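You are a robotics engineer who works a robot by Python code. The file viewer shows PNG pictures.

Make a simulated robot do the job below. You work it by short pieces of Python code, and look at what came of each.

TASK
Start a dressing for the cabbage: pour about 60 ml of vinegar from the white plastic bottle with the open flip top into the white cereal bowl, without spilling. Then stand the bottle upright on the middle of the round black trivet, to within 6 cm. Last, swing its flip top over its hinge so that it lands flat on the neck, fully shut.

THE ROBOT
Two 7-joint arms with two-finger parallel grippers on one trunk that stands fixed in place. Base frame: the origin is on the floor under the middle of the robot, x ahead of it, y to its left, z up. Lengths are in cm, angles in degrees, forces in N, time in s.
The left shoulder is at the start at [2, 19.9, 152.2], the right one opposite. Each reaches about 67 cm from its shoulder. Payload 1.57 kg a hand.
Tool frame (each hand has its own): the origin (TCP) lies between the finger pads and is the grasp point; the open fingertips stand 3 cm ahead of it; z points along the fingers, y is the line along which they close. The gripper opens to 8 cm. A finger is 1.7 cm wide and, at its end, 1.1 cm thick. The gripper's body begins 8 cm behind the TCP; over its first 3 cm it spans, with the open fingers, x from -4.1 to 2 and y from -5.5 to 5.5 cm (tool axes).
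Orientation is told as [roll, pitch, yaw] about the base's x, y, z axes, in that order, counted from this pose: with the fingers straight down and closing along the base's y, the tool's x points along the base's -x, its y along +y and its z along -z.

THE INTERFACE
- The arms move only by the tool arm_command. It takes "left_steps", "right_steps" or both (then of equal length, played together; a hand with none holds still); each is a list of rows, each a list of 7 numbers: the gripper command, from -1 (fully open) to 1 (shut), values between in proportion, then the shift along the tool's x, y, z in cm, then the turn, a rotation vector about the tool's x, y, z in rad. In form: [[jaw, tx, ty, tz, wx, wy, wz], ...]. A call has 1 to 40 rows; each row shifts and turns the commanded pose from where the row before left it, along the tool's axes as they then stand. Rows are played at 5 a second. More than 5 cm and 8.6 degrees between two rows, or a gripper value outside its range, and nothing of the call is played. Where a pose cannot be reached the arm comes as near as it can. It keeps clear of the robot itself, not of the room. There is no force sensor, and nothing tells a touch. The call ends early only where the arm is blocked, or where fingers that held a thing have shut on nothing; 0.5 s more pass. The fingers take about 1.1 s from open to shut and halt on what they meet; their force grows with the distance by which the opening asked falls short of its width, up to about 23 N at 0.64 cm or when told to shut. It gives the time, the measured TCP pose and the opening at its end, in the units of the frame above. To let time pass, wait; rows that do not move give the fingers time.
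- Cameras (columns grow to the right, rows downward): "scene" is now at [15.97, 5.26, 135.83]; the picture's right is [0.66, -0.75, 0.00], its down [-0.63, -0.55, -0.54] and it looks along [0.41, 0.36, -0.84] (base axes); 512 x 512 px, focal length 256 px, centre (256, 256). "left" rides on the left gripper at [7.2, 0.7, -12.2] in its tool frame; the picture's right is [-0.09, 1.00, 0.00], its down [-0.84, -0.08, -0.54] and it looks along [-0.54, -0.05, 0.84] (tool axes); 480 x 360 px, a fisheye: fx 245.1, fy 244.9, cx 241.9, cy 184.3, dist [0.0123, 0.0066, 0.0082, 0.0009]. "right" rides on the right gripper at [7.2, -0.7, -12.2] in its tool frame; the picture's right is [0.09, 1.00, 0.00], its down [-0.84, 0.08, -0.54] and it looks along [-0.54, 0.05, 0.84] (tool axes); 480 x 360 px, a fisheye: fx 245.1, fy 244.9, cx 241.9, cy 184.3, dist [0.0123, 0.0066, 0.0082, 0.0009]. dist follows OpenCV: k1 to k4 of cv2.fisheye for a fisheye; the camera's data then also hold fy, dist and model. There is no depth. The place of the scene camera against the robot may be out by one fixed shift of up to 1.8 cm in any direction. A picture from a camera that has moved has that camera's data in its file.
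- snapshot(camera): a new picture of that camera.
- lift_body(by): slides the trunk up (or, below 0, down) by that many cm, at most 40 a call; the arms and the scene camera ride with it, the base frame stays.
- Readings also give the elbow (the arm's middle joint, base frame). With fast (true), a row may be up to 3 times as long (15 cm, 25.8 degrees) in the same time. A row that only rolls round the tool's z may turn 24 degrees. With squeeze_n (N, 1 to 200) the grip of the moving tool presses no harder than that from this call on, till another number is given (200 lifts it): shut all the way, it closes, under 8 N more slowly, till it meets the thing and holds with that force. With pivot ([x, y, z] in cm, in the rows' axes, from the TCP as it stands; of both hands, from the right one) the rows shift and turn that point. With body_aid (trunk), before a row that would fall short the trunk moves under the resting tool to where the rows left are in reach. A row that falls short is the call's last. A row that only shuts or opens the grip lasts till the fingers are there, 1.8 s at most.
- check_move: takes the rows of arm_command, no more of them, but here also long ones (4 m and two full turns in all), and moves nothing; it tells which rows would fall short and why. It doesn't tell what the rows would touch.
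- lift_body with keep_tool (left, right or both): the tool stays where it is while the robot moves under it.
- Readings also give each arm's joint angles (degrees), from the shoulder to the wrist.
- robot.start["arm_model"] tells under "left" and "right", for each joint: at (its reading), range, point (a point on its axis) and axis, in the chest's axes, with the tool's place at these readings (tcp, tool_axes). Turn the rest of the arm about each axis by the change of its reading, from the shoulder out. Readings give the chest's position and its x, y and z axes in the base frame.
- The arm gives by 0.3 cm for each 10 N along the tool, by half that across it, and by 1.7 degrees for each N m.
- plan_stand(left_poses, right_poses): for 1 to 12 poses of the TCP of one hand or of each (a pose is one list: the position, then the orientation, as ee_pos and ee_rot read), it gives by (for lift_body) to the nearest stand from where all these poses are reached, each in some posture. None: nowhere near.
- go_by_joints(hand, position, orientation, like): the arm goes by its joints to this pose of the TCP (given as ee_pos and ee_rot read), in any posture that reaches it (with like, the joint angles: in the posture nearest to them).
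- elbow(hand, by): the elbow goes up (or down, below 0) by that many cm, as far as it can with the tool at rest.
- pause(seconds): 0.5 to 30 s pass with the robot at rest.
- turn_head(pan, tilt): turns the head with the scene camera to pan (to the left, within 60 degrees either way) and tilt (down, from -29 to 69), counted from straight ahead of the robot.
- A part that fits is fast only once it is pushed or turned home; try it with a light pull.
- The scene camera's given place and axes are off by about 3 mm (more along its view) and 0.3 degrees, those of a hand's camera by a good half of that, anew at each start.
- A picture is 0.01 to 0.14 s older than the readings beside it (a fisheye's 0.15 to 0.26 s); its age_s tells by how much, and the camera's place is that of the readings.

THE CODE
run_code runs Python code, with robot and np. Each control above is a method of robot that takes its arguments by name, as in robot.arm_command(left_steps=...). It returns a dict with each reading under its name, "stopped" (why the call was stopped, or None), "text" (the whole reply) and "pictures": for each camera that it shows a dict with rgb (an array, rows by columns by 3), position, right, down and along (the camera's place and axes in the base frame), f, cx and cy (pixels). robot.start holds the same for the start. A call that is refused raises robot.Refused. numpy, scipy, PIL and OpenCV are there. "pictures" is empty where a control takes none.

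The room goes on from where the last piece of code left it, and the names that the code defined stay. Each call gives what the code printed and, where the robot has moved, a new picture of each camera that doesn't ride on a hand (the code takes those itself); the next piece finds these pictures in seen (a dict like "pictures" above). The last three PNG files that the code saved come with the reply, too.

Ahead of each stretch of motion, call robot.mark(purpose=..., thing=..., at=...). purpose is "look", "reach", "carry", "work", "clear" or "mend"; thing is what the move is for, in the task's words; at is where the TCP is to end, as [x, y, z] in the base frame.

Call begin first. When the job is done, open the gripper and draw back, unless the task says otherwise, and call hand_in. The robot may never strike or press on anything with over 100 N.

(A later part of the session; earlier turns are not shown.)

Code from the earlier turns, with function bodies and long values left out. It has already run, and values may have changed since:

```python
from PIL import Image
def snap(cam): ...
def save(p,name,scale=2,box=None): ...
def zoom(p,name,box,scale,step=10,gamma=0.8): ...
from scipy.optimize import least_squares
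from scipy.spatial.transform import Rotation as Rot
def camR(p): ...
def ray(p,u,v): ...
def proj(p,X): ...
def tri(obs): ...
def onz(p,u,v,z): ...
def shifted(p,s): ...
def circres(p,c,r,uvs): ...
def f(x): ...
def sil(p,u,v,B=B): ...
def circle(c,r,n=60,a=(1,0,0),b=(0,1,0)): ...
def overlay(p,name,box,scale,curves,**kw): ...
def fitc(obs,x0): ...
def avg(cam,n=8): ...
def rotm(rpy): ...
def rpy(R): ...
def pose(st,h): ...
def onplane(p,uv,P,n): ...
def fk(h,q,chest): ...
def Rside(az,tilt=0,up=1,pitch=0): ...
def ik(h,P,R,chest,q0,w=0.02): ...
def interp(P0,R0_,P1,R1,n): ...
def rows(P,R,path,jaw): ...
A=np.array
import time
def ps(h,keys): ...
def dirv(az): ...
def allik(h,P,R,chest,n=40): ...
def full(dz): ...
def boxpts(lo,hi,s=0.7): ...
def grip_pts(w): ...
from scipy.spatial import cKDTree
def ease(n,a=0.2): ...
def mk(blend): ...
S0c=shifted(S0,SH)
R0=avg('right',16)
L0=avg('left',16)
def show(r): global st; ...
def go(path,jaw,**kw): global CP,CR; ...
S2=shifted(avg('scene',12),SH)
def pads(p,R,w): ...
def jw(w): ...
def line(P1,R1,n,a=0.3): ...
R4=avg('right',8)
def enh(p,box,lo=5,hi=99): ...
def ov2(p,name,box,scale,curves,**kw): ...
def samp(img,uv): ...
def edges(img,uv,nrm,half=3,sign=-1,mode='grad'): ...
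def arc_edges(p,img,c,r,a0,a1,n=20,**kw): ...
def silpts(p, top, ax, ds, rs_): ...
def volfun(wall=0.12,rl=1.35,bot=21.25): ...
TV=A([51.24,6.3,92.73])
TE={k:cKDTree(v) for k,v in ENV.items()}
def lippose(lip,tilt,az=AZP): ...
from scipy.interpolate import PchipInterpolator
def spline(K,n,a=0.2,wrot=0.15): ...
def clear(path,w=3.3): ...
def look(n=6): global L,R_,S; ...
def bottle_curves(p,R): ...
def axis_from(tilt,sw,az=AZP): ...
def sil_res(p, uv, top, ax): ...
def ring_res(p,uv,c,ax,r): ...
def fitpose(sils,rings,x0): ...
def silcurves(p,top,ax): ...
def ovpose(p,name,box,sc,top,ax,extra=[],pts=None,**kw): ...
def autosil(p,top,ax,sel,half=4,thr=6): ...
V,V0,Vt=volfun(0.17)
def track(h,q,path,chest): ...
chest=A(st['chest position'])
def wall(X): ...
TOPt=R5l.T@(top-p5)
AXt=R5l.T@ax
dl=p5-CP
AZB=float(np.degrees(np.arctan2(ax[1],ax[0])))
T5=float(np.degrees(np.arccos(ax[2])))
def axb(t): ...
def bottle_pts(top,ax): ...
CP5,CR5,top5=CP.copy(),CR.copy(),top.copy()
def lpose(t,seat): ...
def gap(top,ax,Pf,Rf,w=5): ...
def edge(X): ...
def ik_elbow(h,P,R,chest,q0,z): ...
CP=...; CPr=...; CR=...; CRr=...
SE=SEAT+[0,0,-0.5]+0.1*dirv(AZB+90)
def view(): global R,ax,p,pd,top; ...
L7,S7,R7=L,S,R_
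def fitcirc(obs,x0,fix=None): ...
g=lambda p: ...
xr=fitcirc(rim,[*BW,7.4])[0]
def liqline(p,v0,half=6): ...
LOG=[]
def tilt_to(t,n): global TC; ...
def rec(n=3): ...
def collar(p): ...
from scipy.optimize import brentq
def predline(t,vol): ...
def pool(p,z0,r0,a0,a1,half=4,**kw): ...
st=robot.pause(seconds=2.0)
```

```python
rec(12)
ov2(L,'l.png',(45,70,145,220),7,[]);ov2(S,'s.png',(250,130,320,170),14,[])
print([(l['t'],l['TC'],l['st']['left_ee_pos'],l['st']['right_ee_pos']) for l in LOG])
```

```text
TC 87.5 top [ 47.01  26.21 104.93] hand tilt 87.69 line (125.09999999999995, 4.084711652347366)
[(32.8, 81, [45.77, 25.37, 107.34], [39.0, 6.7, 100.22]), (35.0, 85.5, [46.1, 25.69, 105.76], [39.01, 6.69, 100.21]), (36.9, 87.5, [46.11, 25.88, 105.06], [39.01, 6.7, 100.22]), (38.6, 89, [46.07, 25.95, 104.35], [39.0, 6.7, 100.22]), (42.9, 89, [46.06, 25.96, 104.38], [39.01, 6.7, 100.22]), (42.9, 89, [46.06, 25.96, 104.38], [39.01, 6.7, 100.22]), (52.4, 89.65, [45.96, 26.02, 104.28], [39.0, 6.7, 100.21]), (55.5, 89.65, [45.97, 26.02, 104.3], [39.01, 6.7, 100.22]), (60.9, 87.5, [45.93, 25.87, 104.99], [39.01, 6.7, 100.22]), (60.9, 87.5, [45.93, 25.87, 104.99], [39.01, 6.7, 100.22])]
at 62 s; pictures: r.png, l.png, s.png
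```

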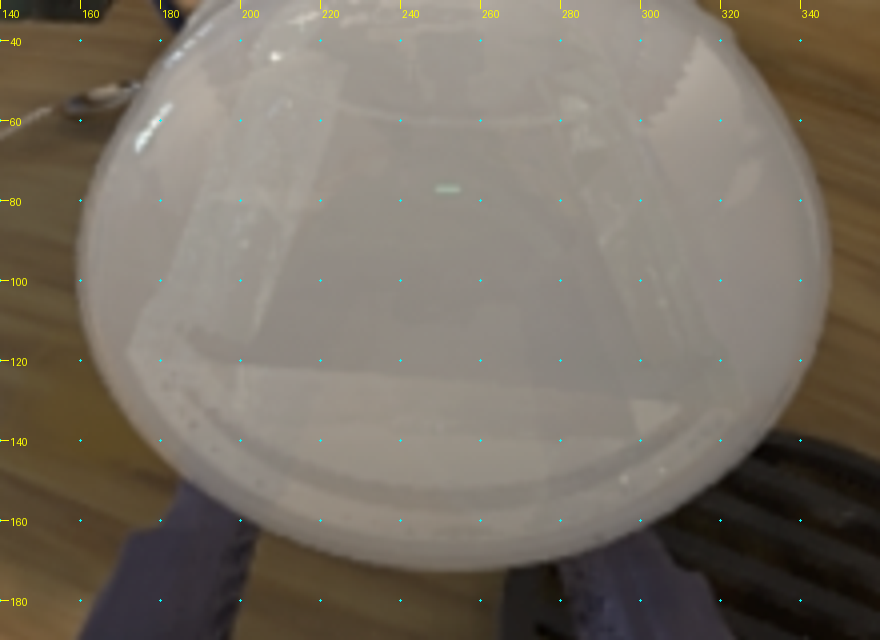

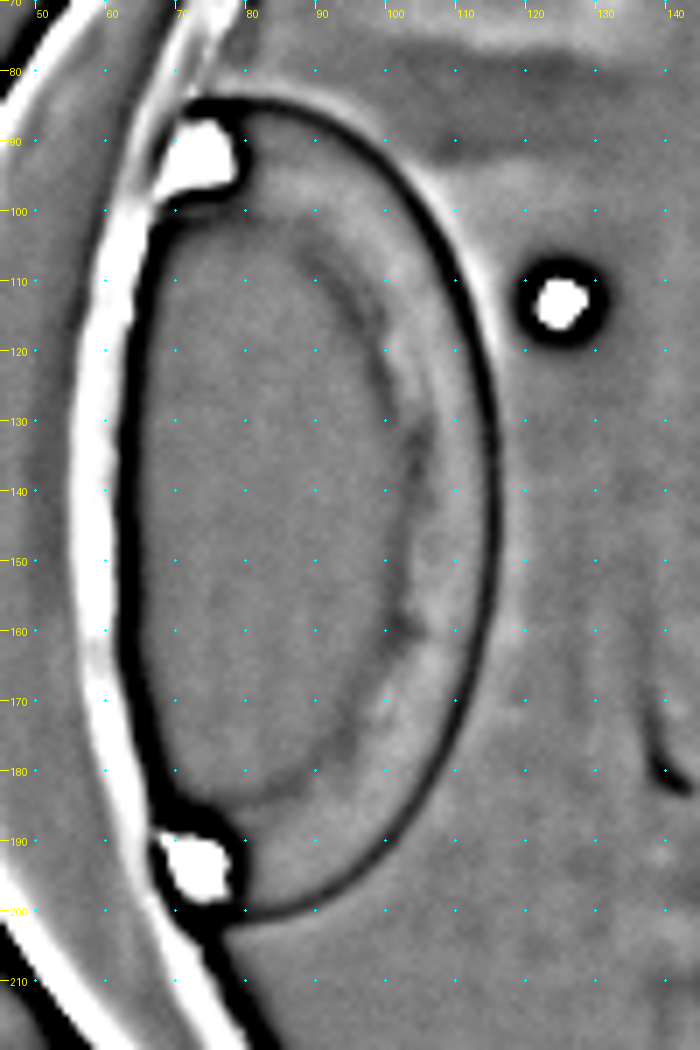

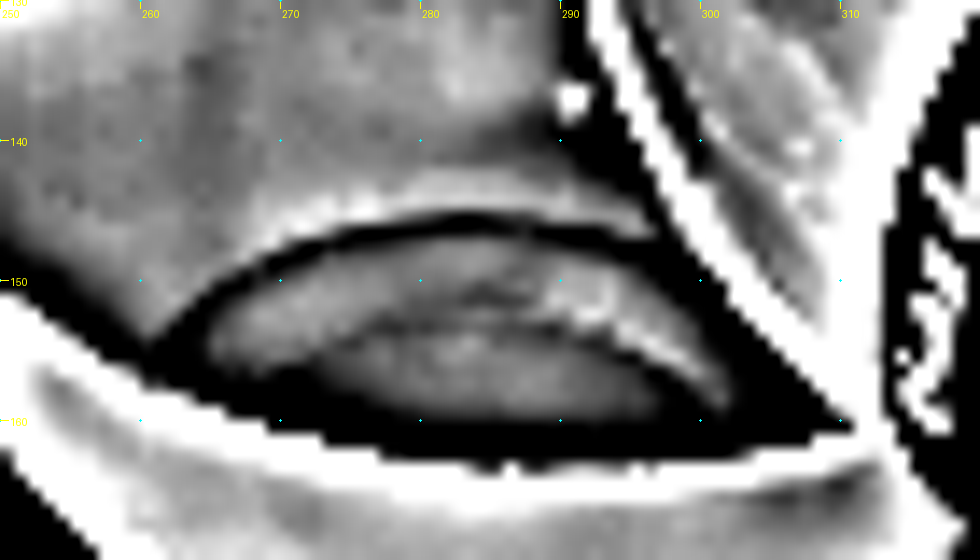

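```python
def rimfit(p):
    e=arc_edges(p,p['f64'][...,2],xr[:3],7.38,-105,105,n=40,sign=-1,half=6)[0]
    e=[q for q in e if q[0]<165 or True]
    s=least_squares(lambda x:circres(p,x,7.36,e),xr[:3],loss='soft_l1',f_scale=.5);return s.x
def poolfit(p,z0,r0,c,**kw):
    for it in range(2):
        e=arc_edges(p,p['f64'][...,0],[*c[:2],z0],r0,-95,95,n=40,half=4-it,**kw)[0]
        s=least_squares(lambda x:circres(p,np.r_[c[:2],x[0]],x[1],e),[z0,r0],loss='soft_l1',f_scale=.4);z0,r0=s.x
    return z0,r0,np.median(np.abs(s.fun))
for i,z0,r0,kw in ((0,92.3,3.25,dict(sign=1)),(1,92.3,3.25,dict(sign=1)),(2,92.3,3.25,dict(sign=1)),(4,92.5,3.55,dict(sign=1,mode='ridge')),(5,92.6,3.7,dict(sign=1,mode='ridge')),(6,92.7,3.9,dict(sign=1,mode='ridge')),(7,92.9,4.1,dict(sign=1,mode='ridge')),(9,93.1,4.3,dict(sign=1))):
    p_=LOG[i]['L'];c=rimfit(p_);z,r_,m=poolfit(p_,z0,r0,c,**kw);print(i,LOG[i]['t'],c,'below rim',round(c[2]-z,2),'r',round(r_,2),round(m,2))
# outer profile of the bowl from the left camera
c=rimfit(LOG[9]['L'])
def outer(p,uvs,c,zz):
    return A([min(np.hypot(*(onz(p,*uv,z)-c)[:2]) for uv in uvs) for z in zz])
zz=np.arange(91,98.1,.5)
print(zz);print(outer(S2,[(241.5,141),(244,150),(250,161),(257,170),(265,176.5),(285,181.2),(333.5,145),(331,152),(324,164),(315,173),(305,178.5)],xr[:3],zz));print(outer(S0c,[(280,234),(260,229),(300,229)],xr[:3],zz))
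ims=[A(zoom(q,None,b,8,step=100,gamma=.7)) for q,b in ((L0,(199,151,269,221)),(R0,(297,107,367,177)),(R4,(320,132,390,202)))]
Image.fromarray(np.hstack(ims)).save('s.png')
a=LOG[2]['R']['f64'].mean(2);b=LOG[9]['R']['f64'].mean(2)
zoom(np.repeat(np.clip(128+(b-a)*8,0,255)[...,None],3,2).astype(np.uint8),'r.png',(140,0,360,190),5,step=20,gamma=1)
ov2(LOG[3]['L'],'l.png',(60,70,150,210),7,[])
```

```text
0 32.8 [47.92 26.66 98.08] below rim 5.24 r 3.12 0.45
1 35.0 [47.82 26.64 98.06] below rim 5.49 r 3.28 0.89
2 36.9 [47.8  26.68 98.04] below rim 5.45 r 3.25 0.95
4 42.9 [47.95 26.72 98.09] below rim 5.26 r 3.39 0.86
5 42.9 [47.93 26.73 98.09] below rim 5.31 r 3.75 0.52
6 52.4 [47.81 26.72 98.1 ] below rim 5.14 r 3.8 0.75
7 55.5 [47.81 26.72 98.09] below rim 5.06 r 4.07 0.64
9 60.9 [47.75 26.67 98.05] below rim 4.76 r 4.41 0.27
[91.  91.5 92.  92.5 93.  93.5 94.  94.5 95.  95.5 96.  96.5 97.  97.5
 98. ]
[3.12 3.71 4.29 4.87 5.45 5.98 6.35 6.56 6.81 7.05 7.18 7.19 7.28 7.26
 7.31]
[3.9  4.29 4.67 5.06 5.45 5.84 6.23 6.56 6.83 7.12 7.41 7.72 8.04 8.37
 8.71]
at 62 s; pictures: s.png, r.png, l.png
```

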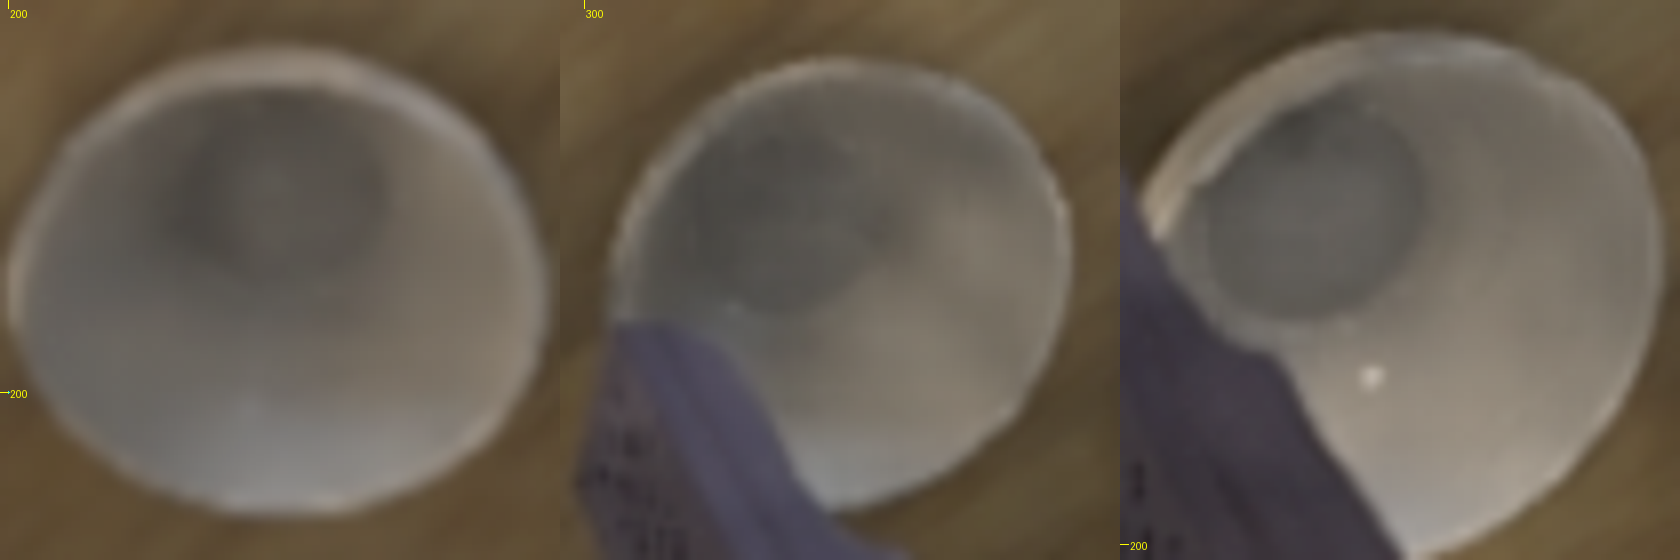

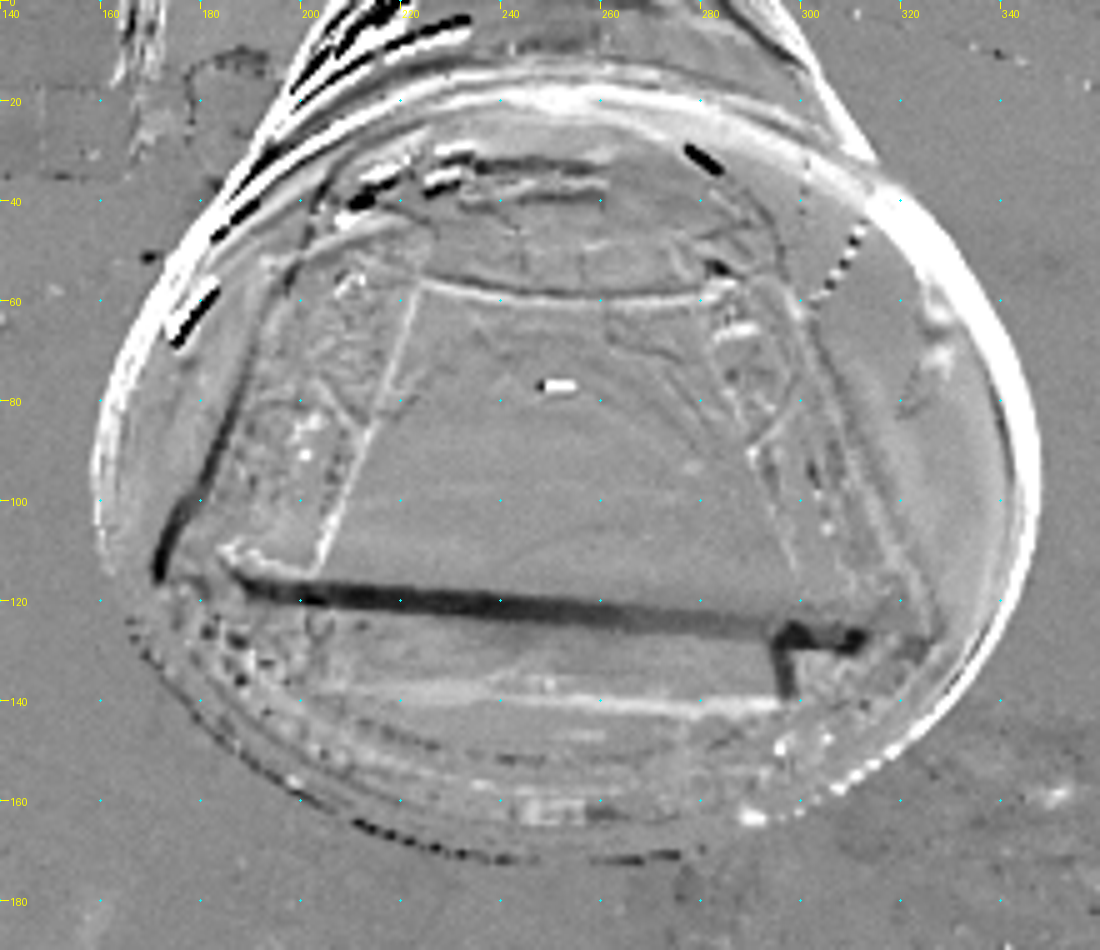

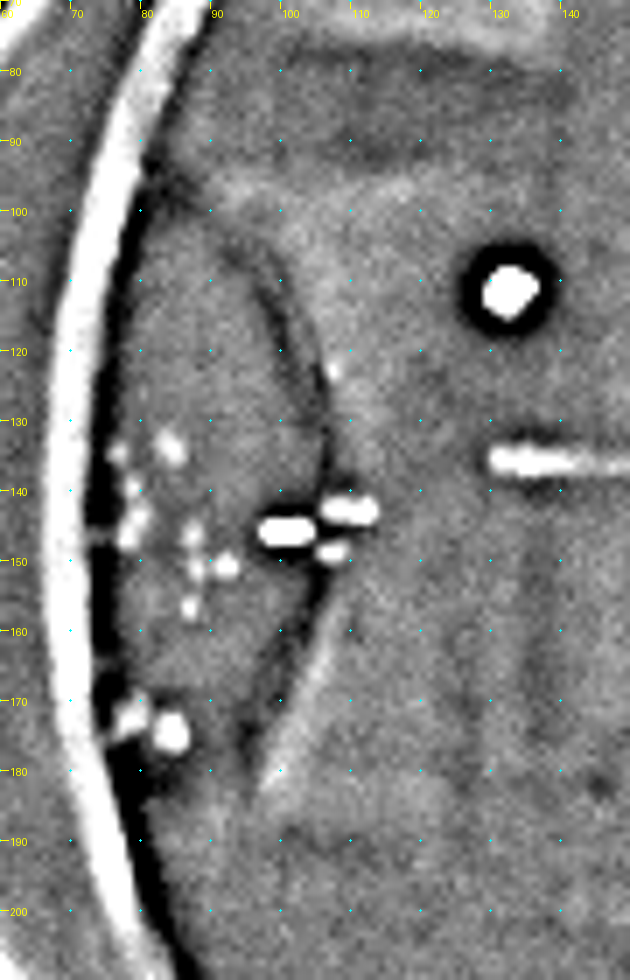

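```python
tilt_to(90.12,4);t0=time.time();tsim=st['time_s'];vals=[]
for i in range(5):
    q=snap('right');q['f64']=q['rgb'].astype(float);v=liqline(q,131,5)[0];vals.append((tsim,round(v,2)))
    if v>=131.45 or tsim-st['time_s']>3.2: break
    tsim=robot.pause(seconds=0.5)['time_s']
tilt_to(87.5,4);print(vals)
```

```text
{'stopped': None, 'time_s': 62.8, 'left_ee_pos': [46.21, 26.04, 103.96], 'left_ee_rot': [83.7, -7.6, -105.9], 'left_grip_width': 3.21, 'left_joint angles': [5.3, 14.6, 8.7, 64.2, -59.1, 32.7, -15.6], 'left_elbow': [6.6, 26.18, 115.74], 'chest position': [-0.01, 0.03, 138.1]}
err [ 0.1   0.13 -0.1 ] [ 0.43 -0.12 -0.26]
{'stopped': None, 'time_s': 67.7, 'left_ee_pos': [46.17, 25.98, 105.1], 'left_ee_rot': [84.0, -5.3, -105.9], 'left_grip_width': 3.21, 'left_joint angles': [3.8, 15.2, 7.6, 68.4, -60.5, 30.2, -14.5], 'left_elbow': [6.07, 26.51, 115.34], 'chest position': [-0.01, 0.04, 138.1]}
err [0.13 0.24 0.12] [ 0.15 -0.01 -0.22]
[(62.8, 131.0), (63.6, 131.3), (64.3, 131.4), (65.1, 131.3), (65.8, 131.3)]
at 68 s; pictures: scene
```

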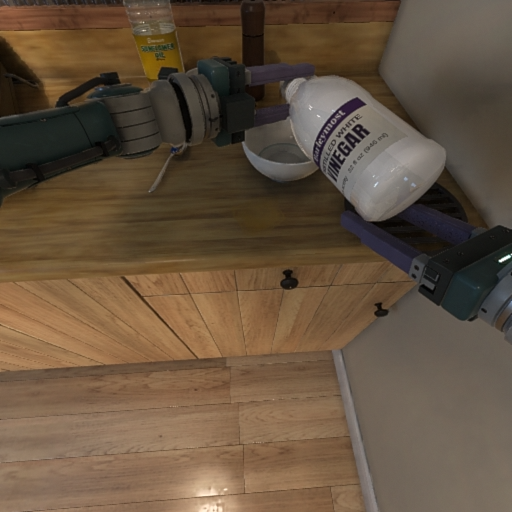

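```python
rec(12);c=rimfit(L);z,r_,m=poolfit(L,93.45,4.6,c,sign=1);print(c,c[2]-z,r_,m)
for rr in (4.41,r_):
    h=7.3-np.sqrt(7.3**2-rr**2);print(rr,h,np.pi*h*h*(7.3-h/3))
print('added',np.pi*((4.41+r_)/2)**2*(4.76-(c[2]-z)))
```

```text
TC 87.5 top [ 47.25  26.33 105.04] hand tilt 87.61 line (126.59999999999995, 4.268832392716121)
[47.9  26.61 98.  ] 4.533301836709825 4.717117595781028 0.5451395651520861
4.41 1.4826208650286512 46.999022637962085
4.717117595781028 1.7287522414118923 63.128706987692034
added 14.832186411789804
at 68 s; pictures: l.png, s.png, r.png
```

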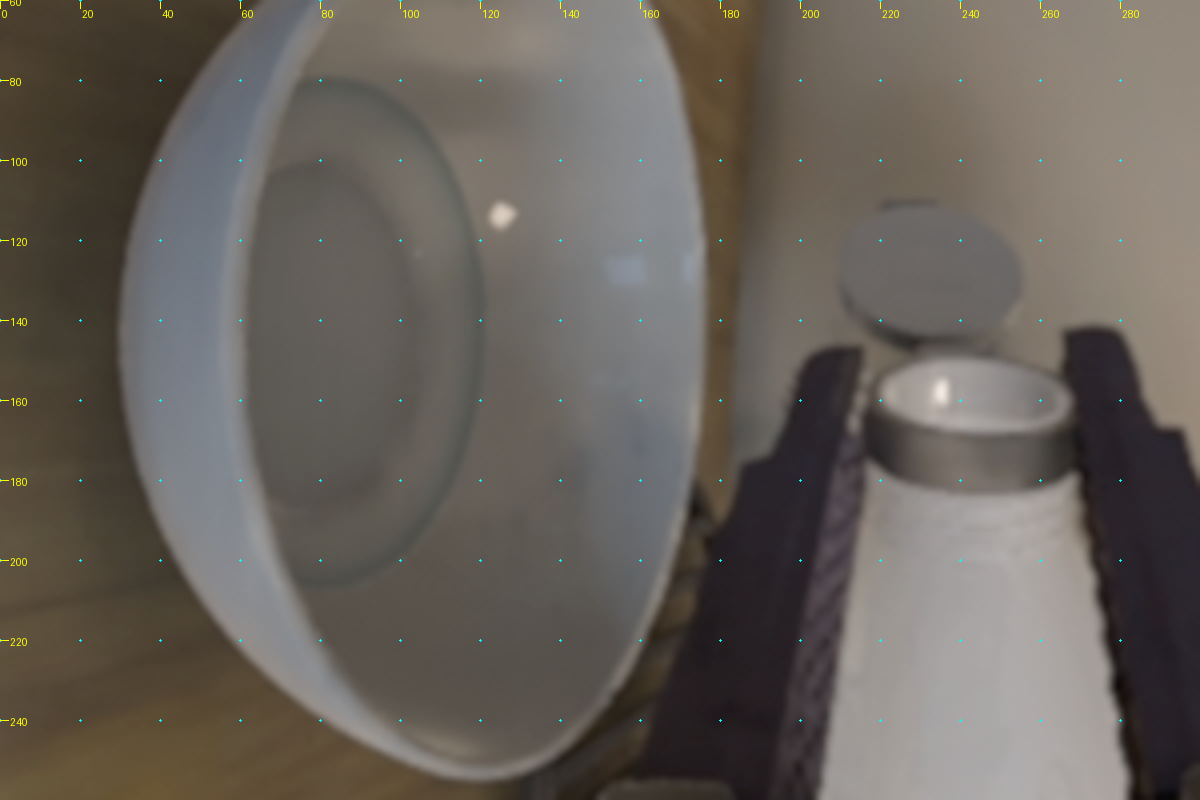

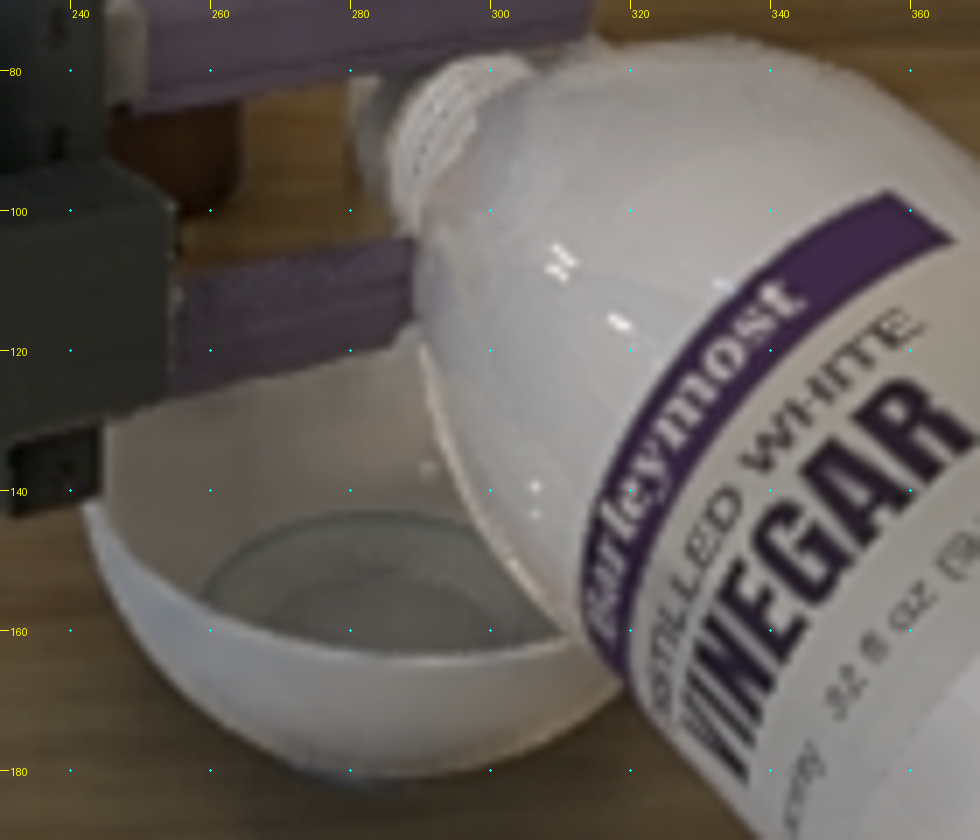

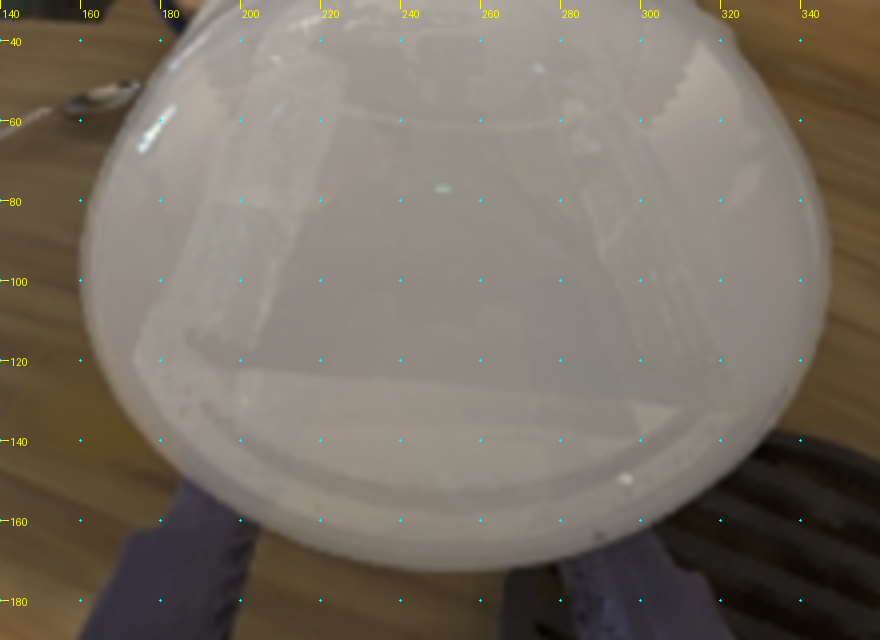

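```python
Lpour,Spour=L,S
p,R=pose(st,'left');top,ax=p+R@TOPt,R@AXt
hp=onplane(L,(237.3,147),top+0.1*ax,ax);Ht=R.T@(hp-top);print('hinge in tool',Ht,np.linalg.norm(Ht))
base5=top5-21.5*axb(T5)
def bpose(base,t,yaw):
    Q=Rot.from_rotvec([0,0,np.radians(yaw)]).as_matrix()@Rot.from_rotvec(dirv(AZB+90)*np.radians(t-T5)).as_matrix();base=A(base)
    return base+Q@(CP5+dl-base5)-dl,Q@CR5,base+Q@(top5-base5),Q@axb(T5)
def onseat(t,dz=0):
    _,_,tp,a=lpose(t,SE+[0,0,dz]);return [*(tp-21.5*a),t,0]
YAW=-34
KB=A([onseat(87.5),onseat(80),onseat(70),onseat(60),onseat(52),onseat(46,.3),onseat(40,1.6),[40.5,5.6,104.6,30,-4],[45.5,6.5,104,17,-15],[49.8,6.4,101,6,-27],[*TV[:2],96.5,0.5,YAW+1],[*TV[:2],94.2,0,YAW]])
PP=[bpose(k[:3],k[3],k[4]) for k in KB]
s=np.r_[0,np.cumsum([max(np.linalg.norm(PP[i+1][0]-PP[i][0]),np.linalg.norm(KB[i+1,:3]-KB[i,:3])) for i in range(len(KB)-1)])];print(s[-1])
Y=PchipInterpolator(s/s[-1],KB)(ease(40,.15));bp=[bpose(y[:3],y[3],y[4]) for y in Y]
gr=cKDTree(grip_pts(5)@CRr.T+CPr)
for b,y in list(zip(bp,Y))[::3]:
    X=bottle_pts(*b[2:]);print(y,b[0],'rhand',gr.query(X)[0].min().round(1),gr.query(grip_pts(3.2)@b[1].T+b[0])[0].min().round(1),'bowl',TE['bowl'].query(X)[0].min().round(1))
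h=bp[-1][1]@Ht;print('lid az',np.degrees(np.arctan2(h[1],h[0])),bp[-1][1][:,2])
print(robot.check_move(left_steps=rows(CP,CR,[b[:2] for b in bp[1:]]+[bpose([*TV[:2],92.4],0,YAW)[:2]],1))['text'])
print(track('left',A(st['left_joint angles']),[b[:2] for b in bp[::3]],chest)[-1][0])
```

```text
hinge in tool [-0.03 -0.33  1.56] 1.5908022107243662
39.6211957177819
[ 38.84   6.36 104.04  87.23   0.  ] [ 46.03  25.72 105.07] rhand 0.1 12.7 bowl 2.3
[ 38.74   6.13 103.98  83.15   0.  ] [ 45.88  25.37 106.48] rhand 0.1 12.8 bowl 3.2
[ 38.54   5.66 103.78  74.45   0.  ] [ 45.44  24.32 109.37] rhand 0.1 12.9 bowl 5.1
[ 38.34   5.16 103.47  64.67   0.  ] [ 44.74  22.68 112.38] rhand 0.0 13.2 bowl 7.1
[ 38.15   4.73 103.03  54.83   0.  ] [ 43.85  20.58 115.  ] rhand 0.0 13.5 bowl 8.9
[ 38.     4.38 102.96  45.73   0.  ] [ 42.88  18.28 117.46] rhand 0.1 14.1 bowl 10.7
[ 38.03   4.27 104.08  38.65  -0.15] [ 42.19  16.4  120.28] rhand 1.0 13.6 bowl 12.5
[ 40.72   5.67 104.6   29.29  -4.4 ] [ 44.49  14.94 122.68] rhand 2.5 13.7 bowl 11.4
[ 43.93   6.38 104.29  20.88 -11.23] [ 47.23  12.84 123.65] rhand 3.5 13.2 bowl 10.2
[ 47.15   6.48 103.34  12.91 -19.24] [ 49.47  10.36 123.53] rhand 3.0 12.3 bowl 9.7
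[ 49.82   6.4  100.97   5.94 -27.06] [ 50.74   8.31 121.56] rhand 2.8 10.8 bowl 9.0
[ 51.11   6.31  97.7    1.26 -32.01] [ 50.81   7.15 118.39] rhand 3.3 9.5 bowl 8.7
[ 51.24   6.3   95.08   0.09 -33.75] [ 50.62   6.92 115.77] rhand 3.6 9.4 bowl 8.9
[ 51.24   6.3   94.2   -0.   -34.  ] [ 50.59   6.9  114.89] rhand 3.6 9.6 bowl 8.9
lid az -38.935791542754714 [ 0.63 -0.77  0.11]
every row is in reach
[  31.8    15.25  -24.5    51.56  -42.92   45.47 -105.01]
at 68 s; pictures: scene
```

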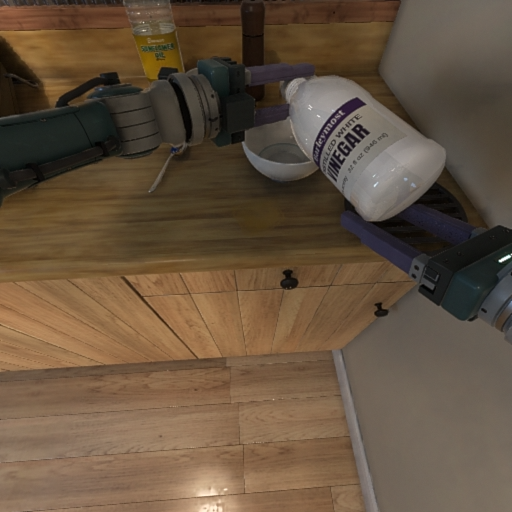

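```python
robot.mark(purpose='carry',thing='vinegar bottle to the middle of the round black trivet',at=[float(v) for v in bpose([*TV[:2],92.7],0,YAW)[0]])
r=go([b[:2] for b in bp],1)
look(10);print(collar(L));p,R=pose(st,'left');top,ax=p+R@TOPt,R@AXt
tv=[(circle(TV,8.86),'lime')]
ovpose(S,'s.png',(320,0,512,270),4,top,ax,tv,step=20);ovpose(R_,'r.png',(200,0,480,280),3.5,top,ax,tv,step=20);ovpose(L,'l.png',(120,60,360,280),4,top,ax,[],step=20)
```

```text
{'stopped': None, 'time_s': 76.4, 'left_ee_pos': [50.7, 6.87, 114.93], 'left_ee_rot': [125.6, 79.4, -105.8], 'left_grip_width': 3.11, 'left_joint angles': [30.7, 12.2, -16.7, 51.6, -53.1, 48.4, -101.0], 'left_elbow': [16.34, 24.25, 118.96], 'chest position': [-0.02, 0.04, 138.03]}
err [ 0.11 -0.03  0.04] [ 0.19  0.12 -0.27]
[180.5 183.7 185.2 183.1 180.3]
at 76 s; pictures: scene, s.png, r.png, l.png
```

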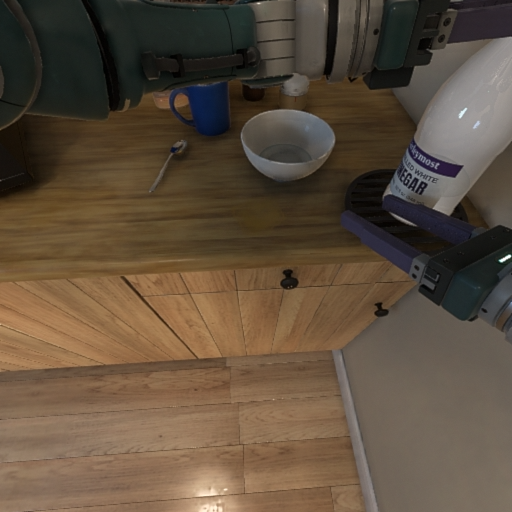

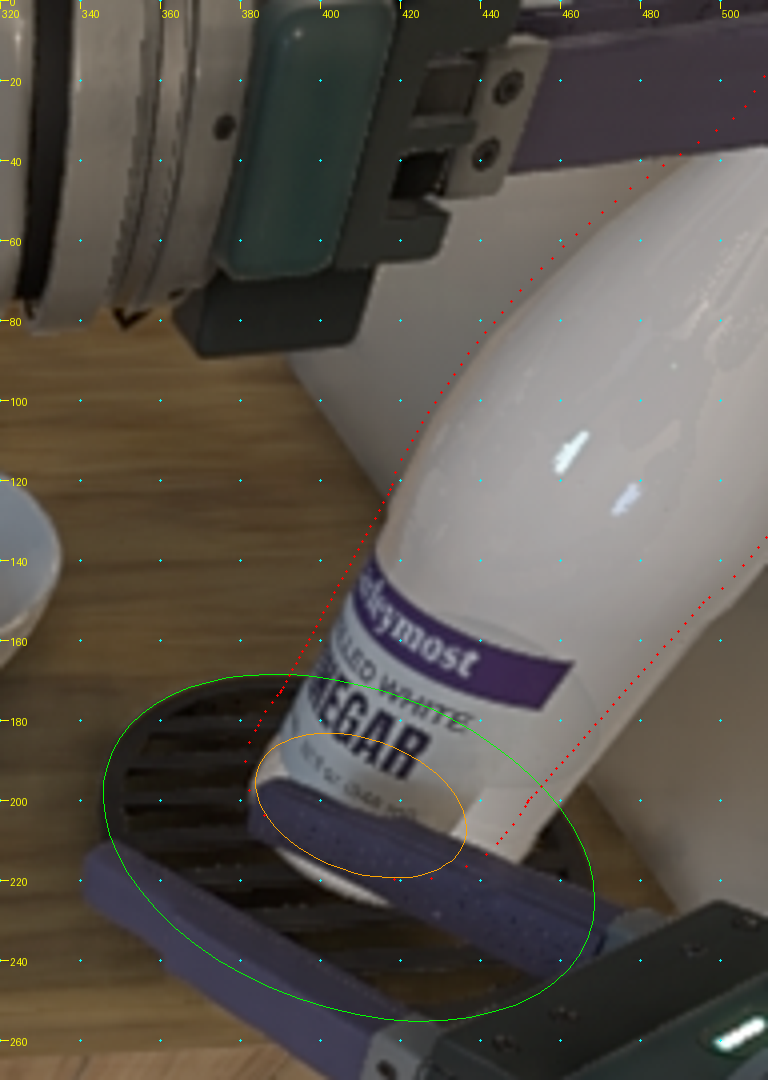

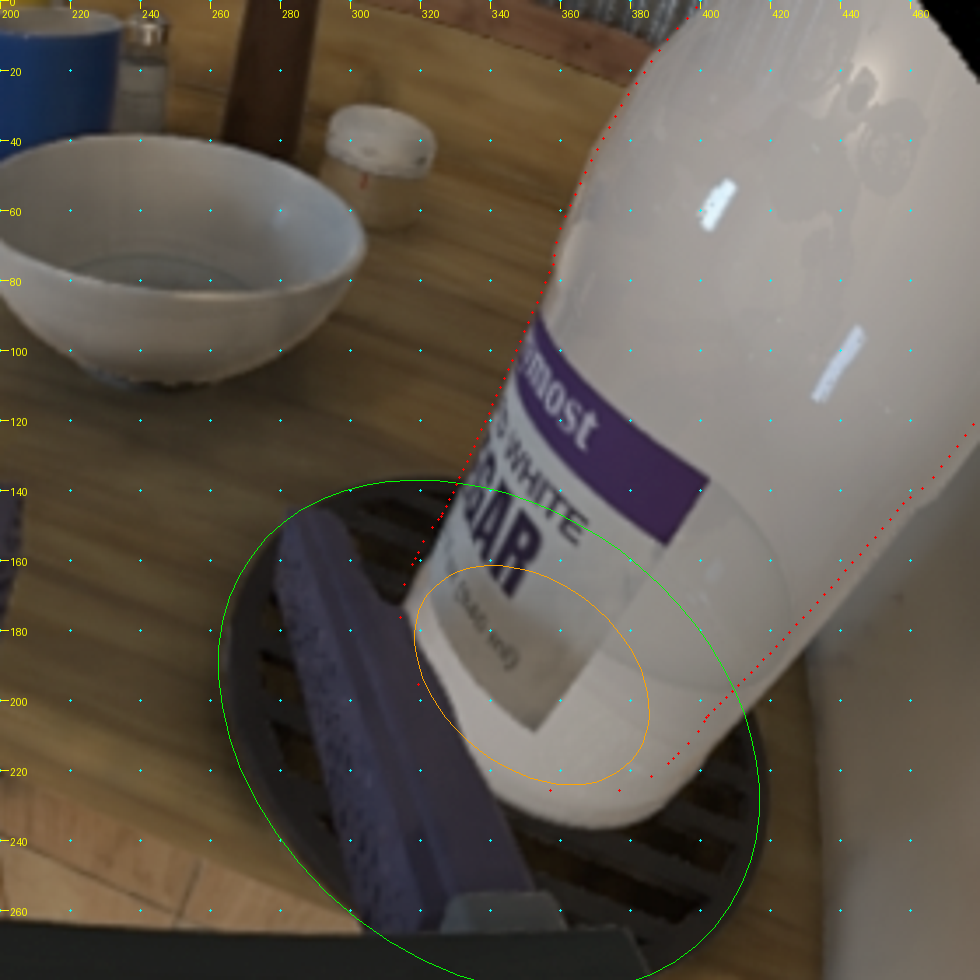

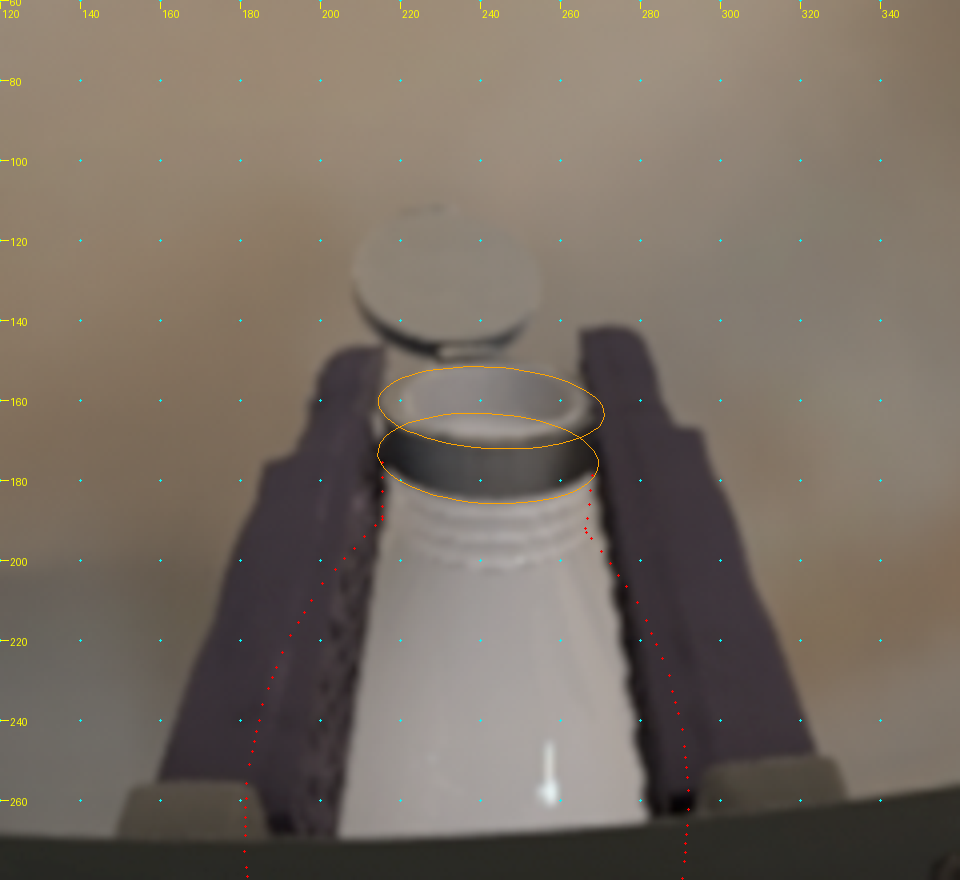

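```python
L8,S8,R8=L,S,R_
x=np.r_[top-[0,0,.2],2,0]
rg=[(L8,0.83,1.7,[(222,180.5),(230,183.7),(244,185.2),(258,183.1),(265,180.3)]),(L8,0,1.35,[(220.5,161),(263.5,161)])]
eS=[(386,195),(395,176),(414,138),(425,108),(450,72),(449,214),(472,181),(503,151),(402,222),(412,225)]
eR=[(316,174),(334,130),(352,90),(368,44),(389,12),(406,212),(430,182),(468,141),(392,231),(370,236.5),(348,231)]
x,res=fitpose([(S8,eS),(R8,eR)],rg,x);print(x,res)
top,ax=x[:3],axis_from(*x[3:])
eS2=autosil(S8,top,ax,lambda s:s[2]<506 and s[3]>45 and s[0]<19.6,half=2.5)+eS[-2:];eR2=autosil(R8,top,ax,lambda s:s[2]<474 and s[3]>5,half=2.5)+eR[-3:]
x,res=fitpose([(S8,eS2),(R8,eR2)],rg,x);print(x,res)
top,ax=x[:3],axis_from(*x[3:]);print('base',top-21.5*ax,ax,'top in tool',R.T@(top-p))
te=[(q,arc_edges(q,q['f64'][...,0],TV,8.86,a,b,sign=1,half=4)[0]) for q,a,b in ((R0,-180,180),(R4,-180,180),(S0c,-90,90),(S2,-90,90),(R8,25,90))]
xt=fitcirc(te,[*TV,8.86]);print(xt)
tv=[(circle(xt[0][:3],xt[0][3]),'lime')]
ovpose(S,'s.png',(320,0,512,270),4,top,ax,tv,step=20);ovpose(R_,'r.png',(200,0,480,280),3.5,top,ax,tv,step=20)
```

```text
[ 51.07   6.47 115.92   3.67   1.17] [-0.8 -0.6 -0.9  1.2  0.8 -2.3 -3.4  0.9  2.7  2.2 -0.9  1.1  0.1  0.2
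 -0.8 -0.  -1.3  0.4  1.2  0.1 -0.2  0.5 -0.1 -0.4 -0.2 -0.1  0.5  1.6]
[ 51.17   6.34 115.82   3.13   1.36] [-1.3 -0.6 -0.1  0.5  0.4  0.3  0.3  0.5 -0.2 -0.4 -0.2 -0.4 -0.3 -0.1
 -0.1 -0.3 -0.  -2.8  0.   0.5  0.1  0.3 -0.9 -0.6  2.5  2.   0.3  0.
  0.7  0.1 -0.2 -0.  -0.3 -0.3 -0.3  0.1 -0.3  0.4 -0.3 -0.  -0.2 -0.8
 -0.2 -0.4 -0.1  0.1 -0.1  0.1 -0.2 -0.4 -0.1 -0.3  1.7  0.3 -0.1  0.6
  0.  -0.2  0.   0.1  0.5  1.7]
base [50.39  5.33 94.36] [0.04 0.05 1.  ] top in tool [0.81 0.09 0.79]
(array([51.31,  6.32, 92.62,  8.95]), np.float64(0.2229041965198122))
at 76 s; pictures: s.png, r.png
```

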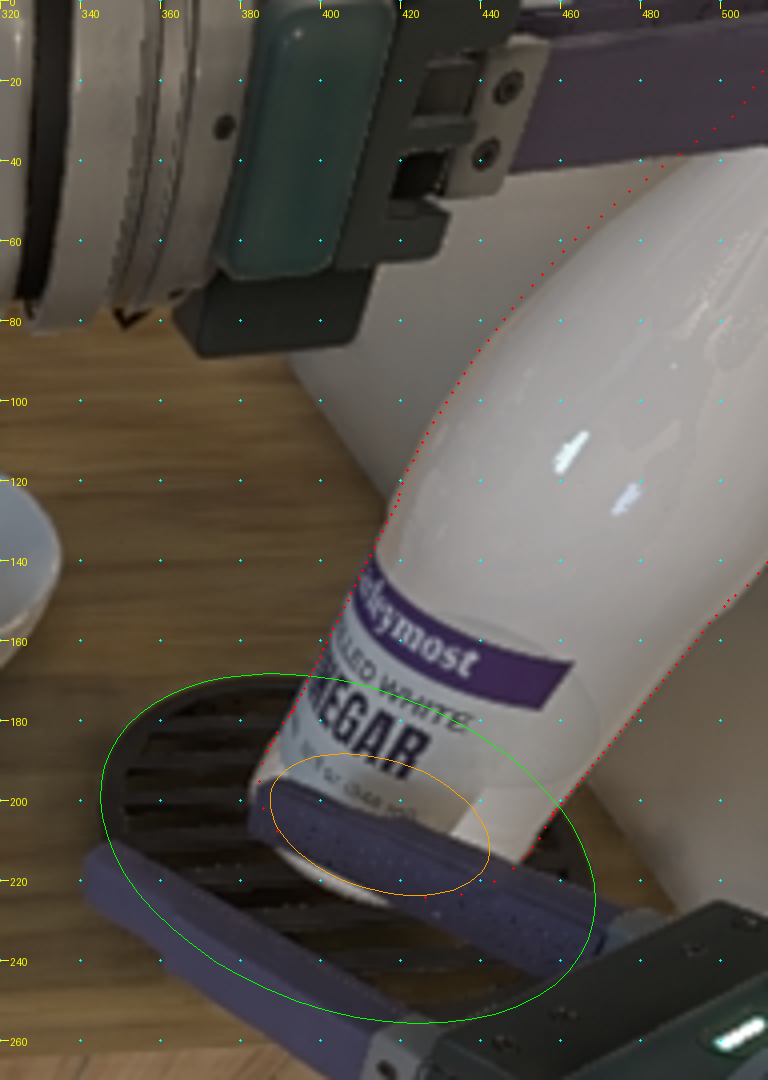

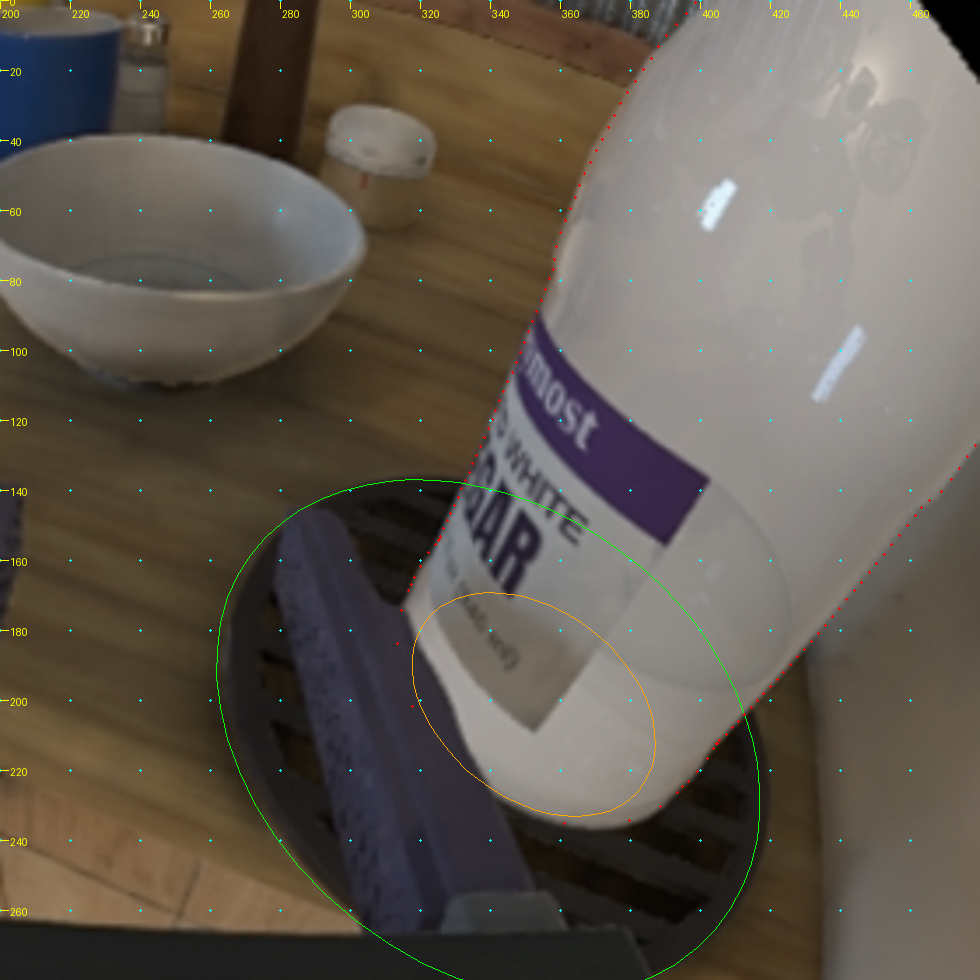

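```python
Q=Rot.from_rotvec(np.cross(ax,[0,0,1.])).as_matrix()
Pn=top+Q@(CP-top)+[0.1,0,-1.55]
r=go(line(Pn,Q@CR,7),1)
look(8);print(collar(L));p,R=pose(st,'left')
top,ax=A([51.27,6.34,114.2]),A([0,0,1.])
ovpose(S,'s.png',(320,0,512,270),4,top,ax,tv,step=20);ovpose(R_,'r.png',(200,0,480,280),3.5,top,ax,tv,step=20);ovpose(L,'l.png',(120,60,360,280),4,top,ax,[],step=20)
```

```text
{'stopped': None, 'time_s': 78.1, 'left_ee_pos': [50.69, 6.98, 113.69], 'left_ee_rot': [137.7, 82.0, -94.1], 'left_grip_width': 3.1, 'left_joint angles': [33.1, 10.4, -15.2, 43.6, -52.5, 52.5, -108.9], 'left_elbow': [16.97, 23.52, 119.89], 'chest position': [-0.0, 0.03, 138.04]}
err [-0.03  0.04  0.34] [-0.3  -0.15 -0.52]
[180.7 183.8 185.1 182.7 180.1]
at 78 s; pictures: scene, s.png, r.png, l.png
```

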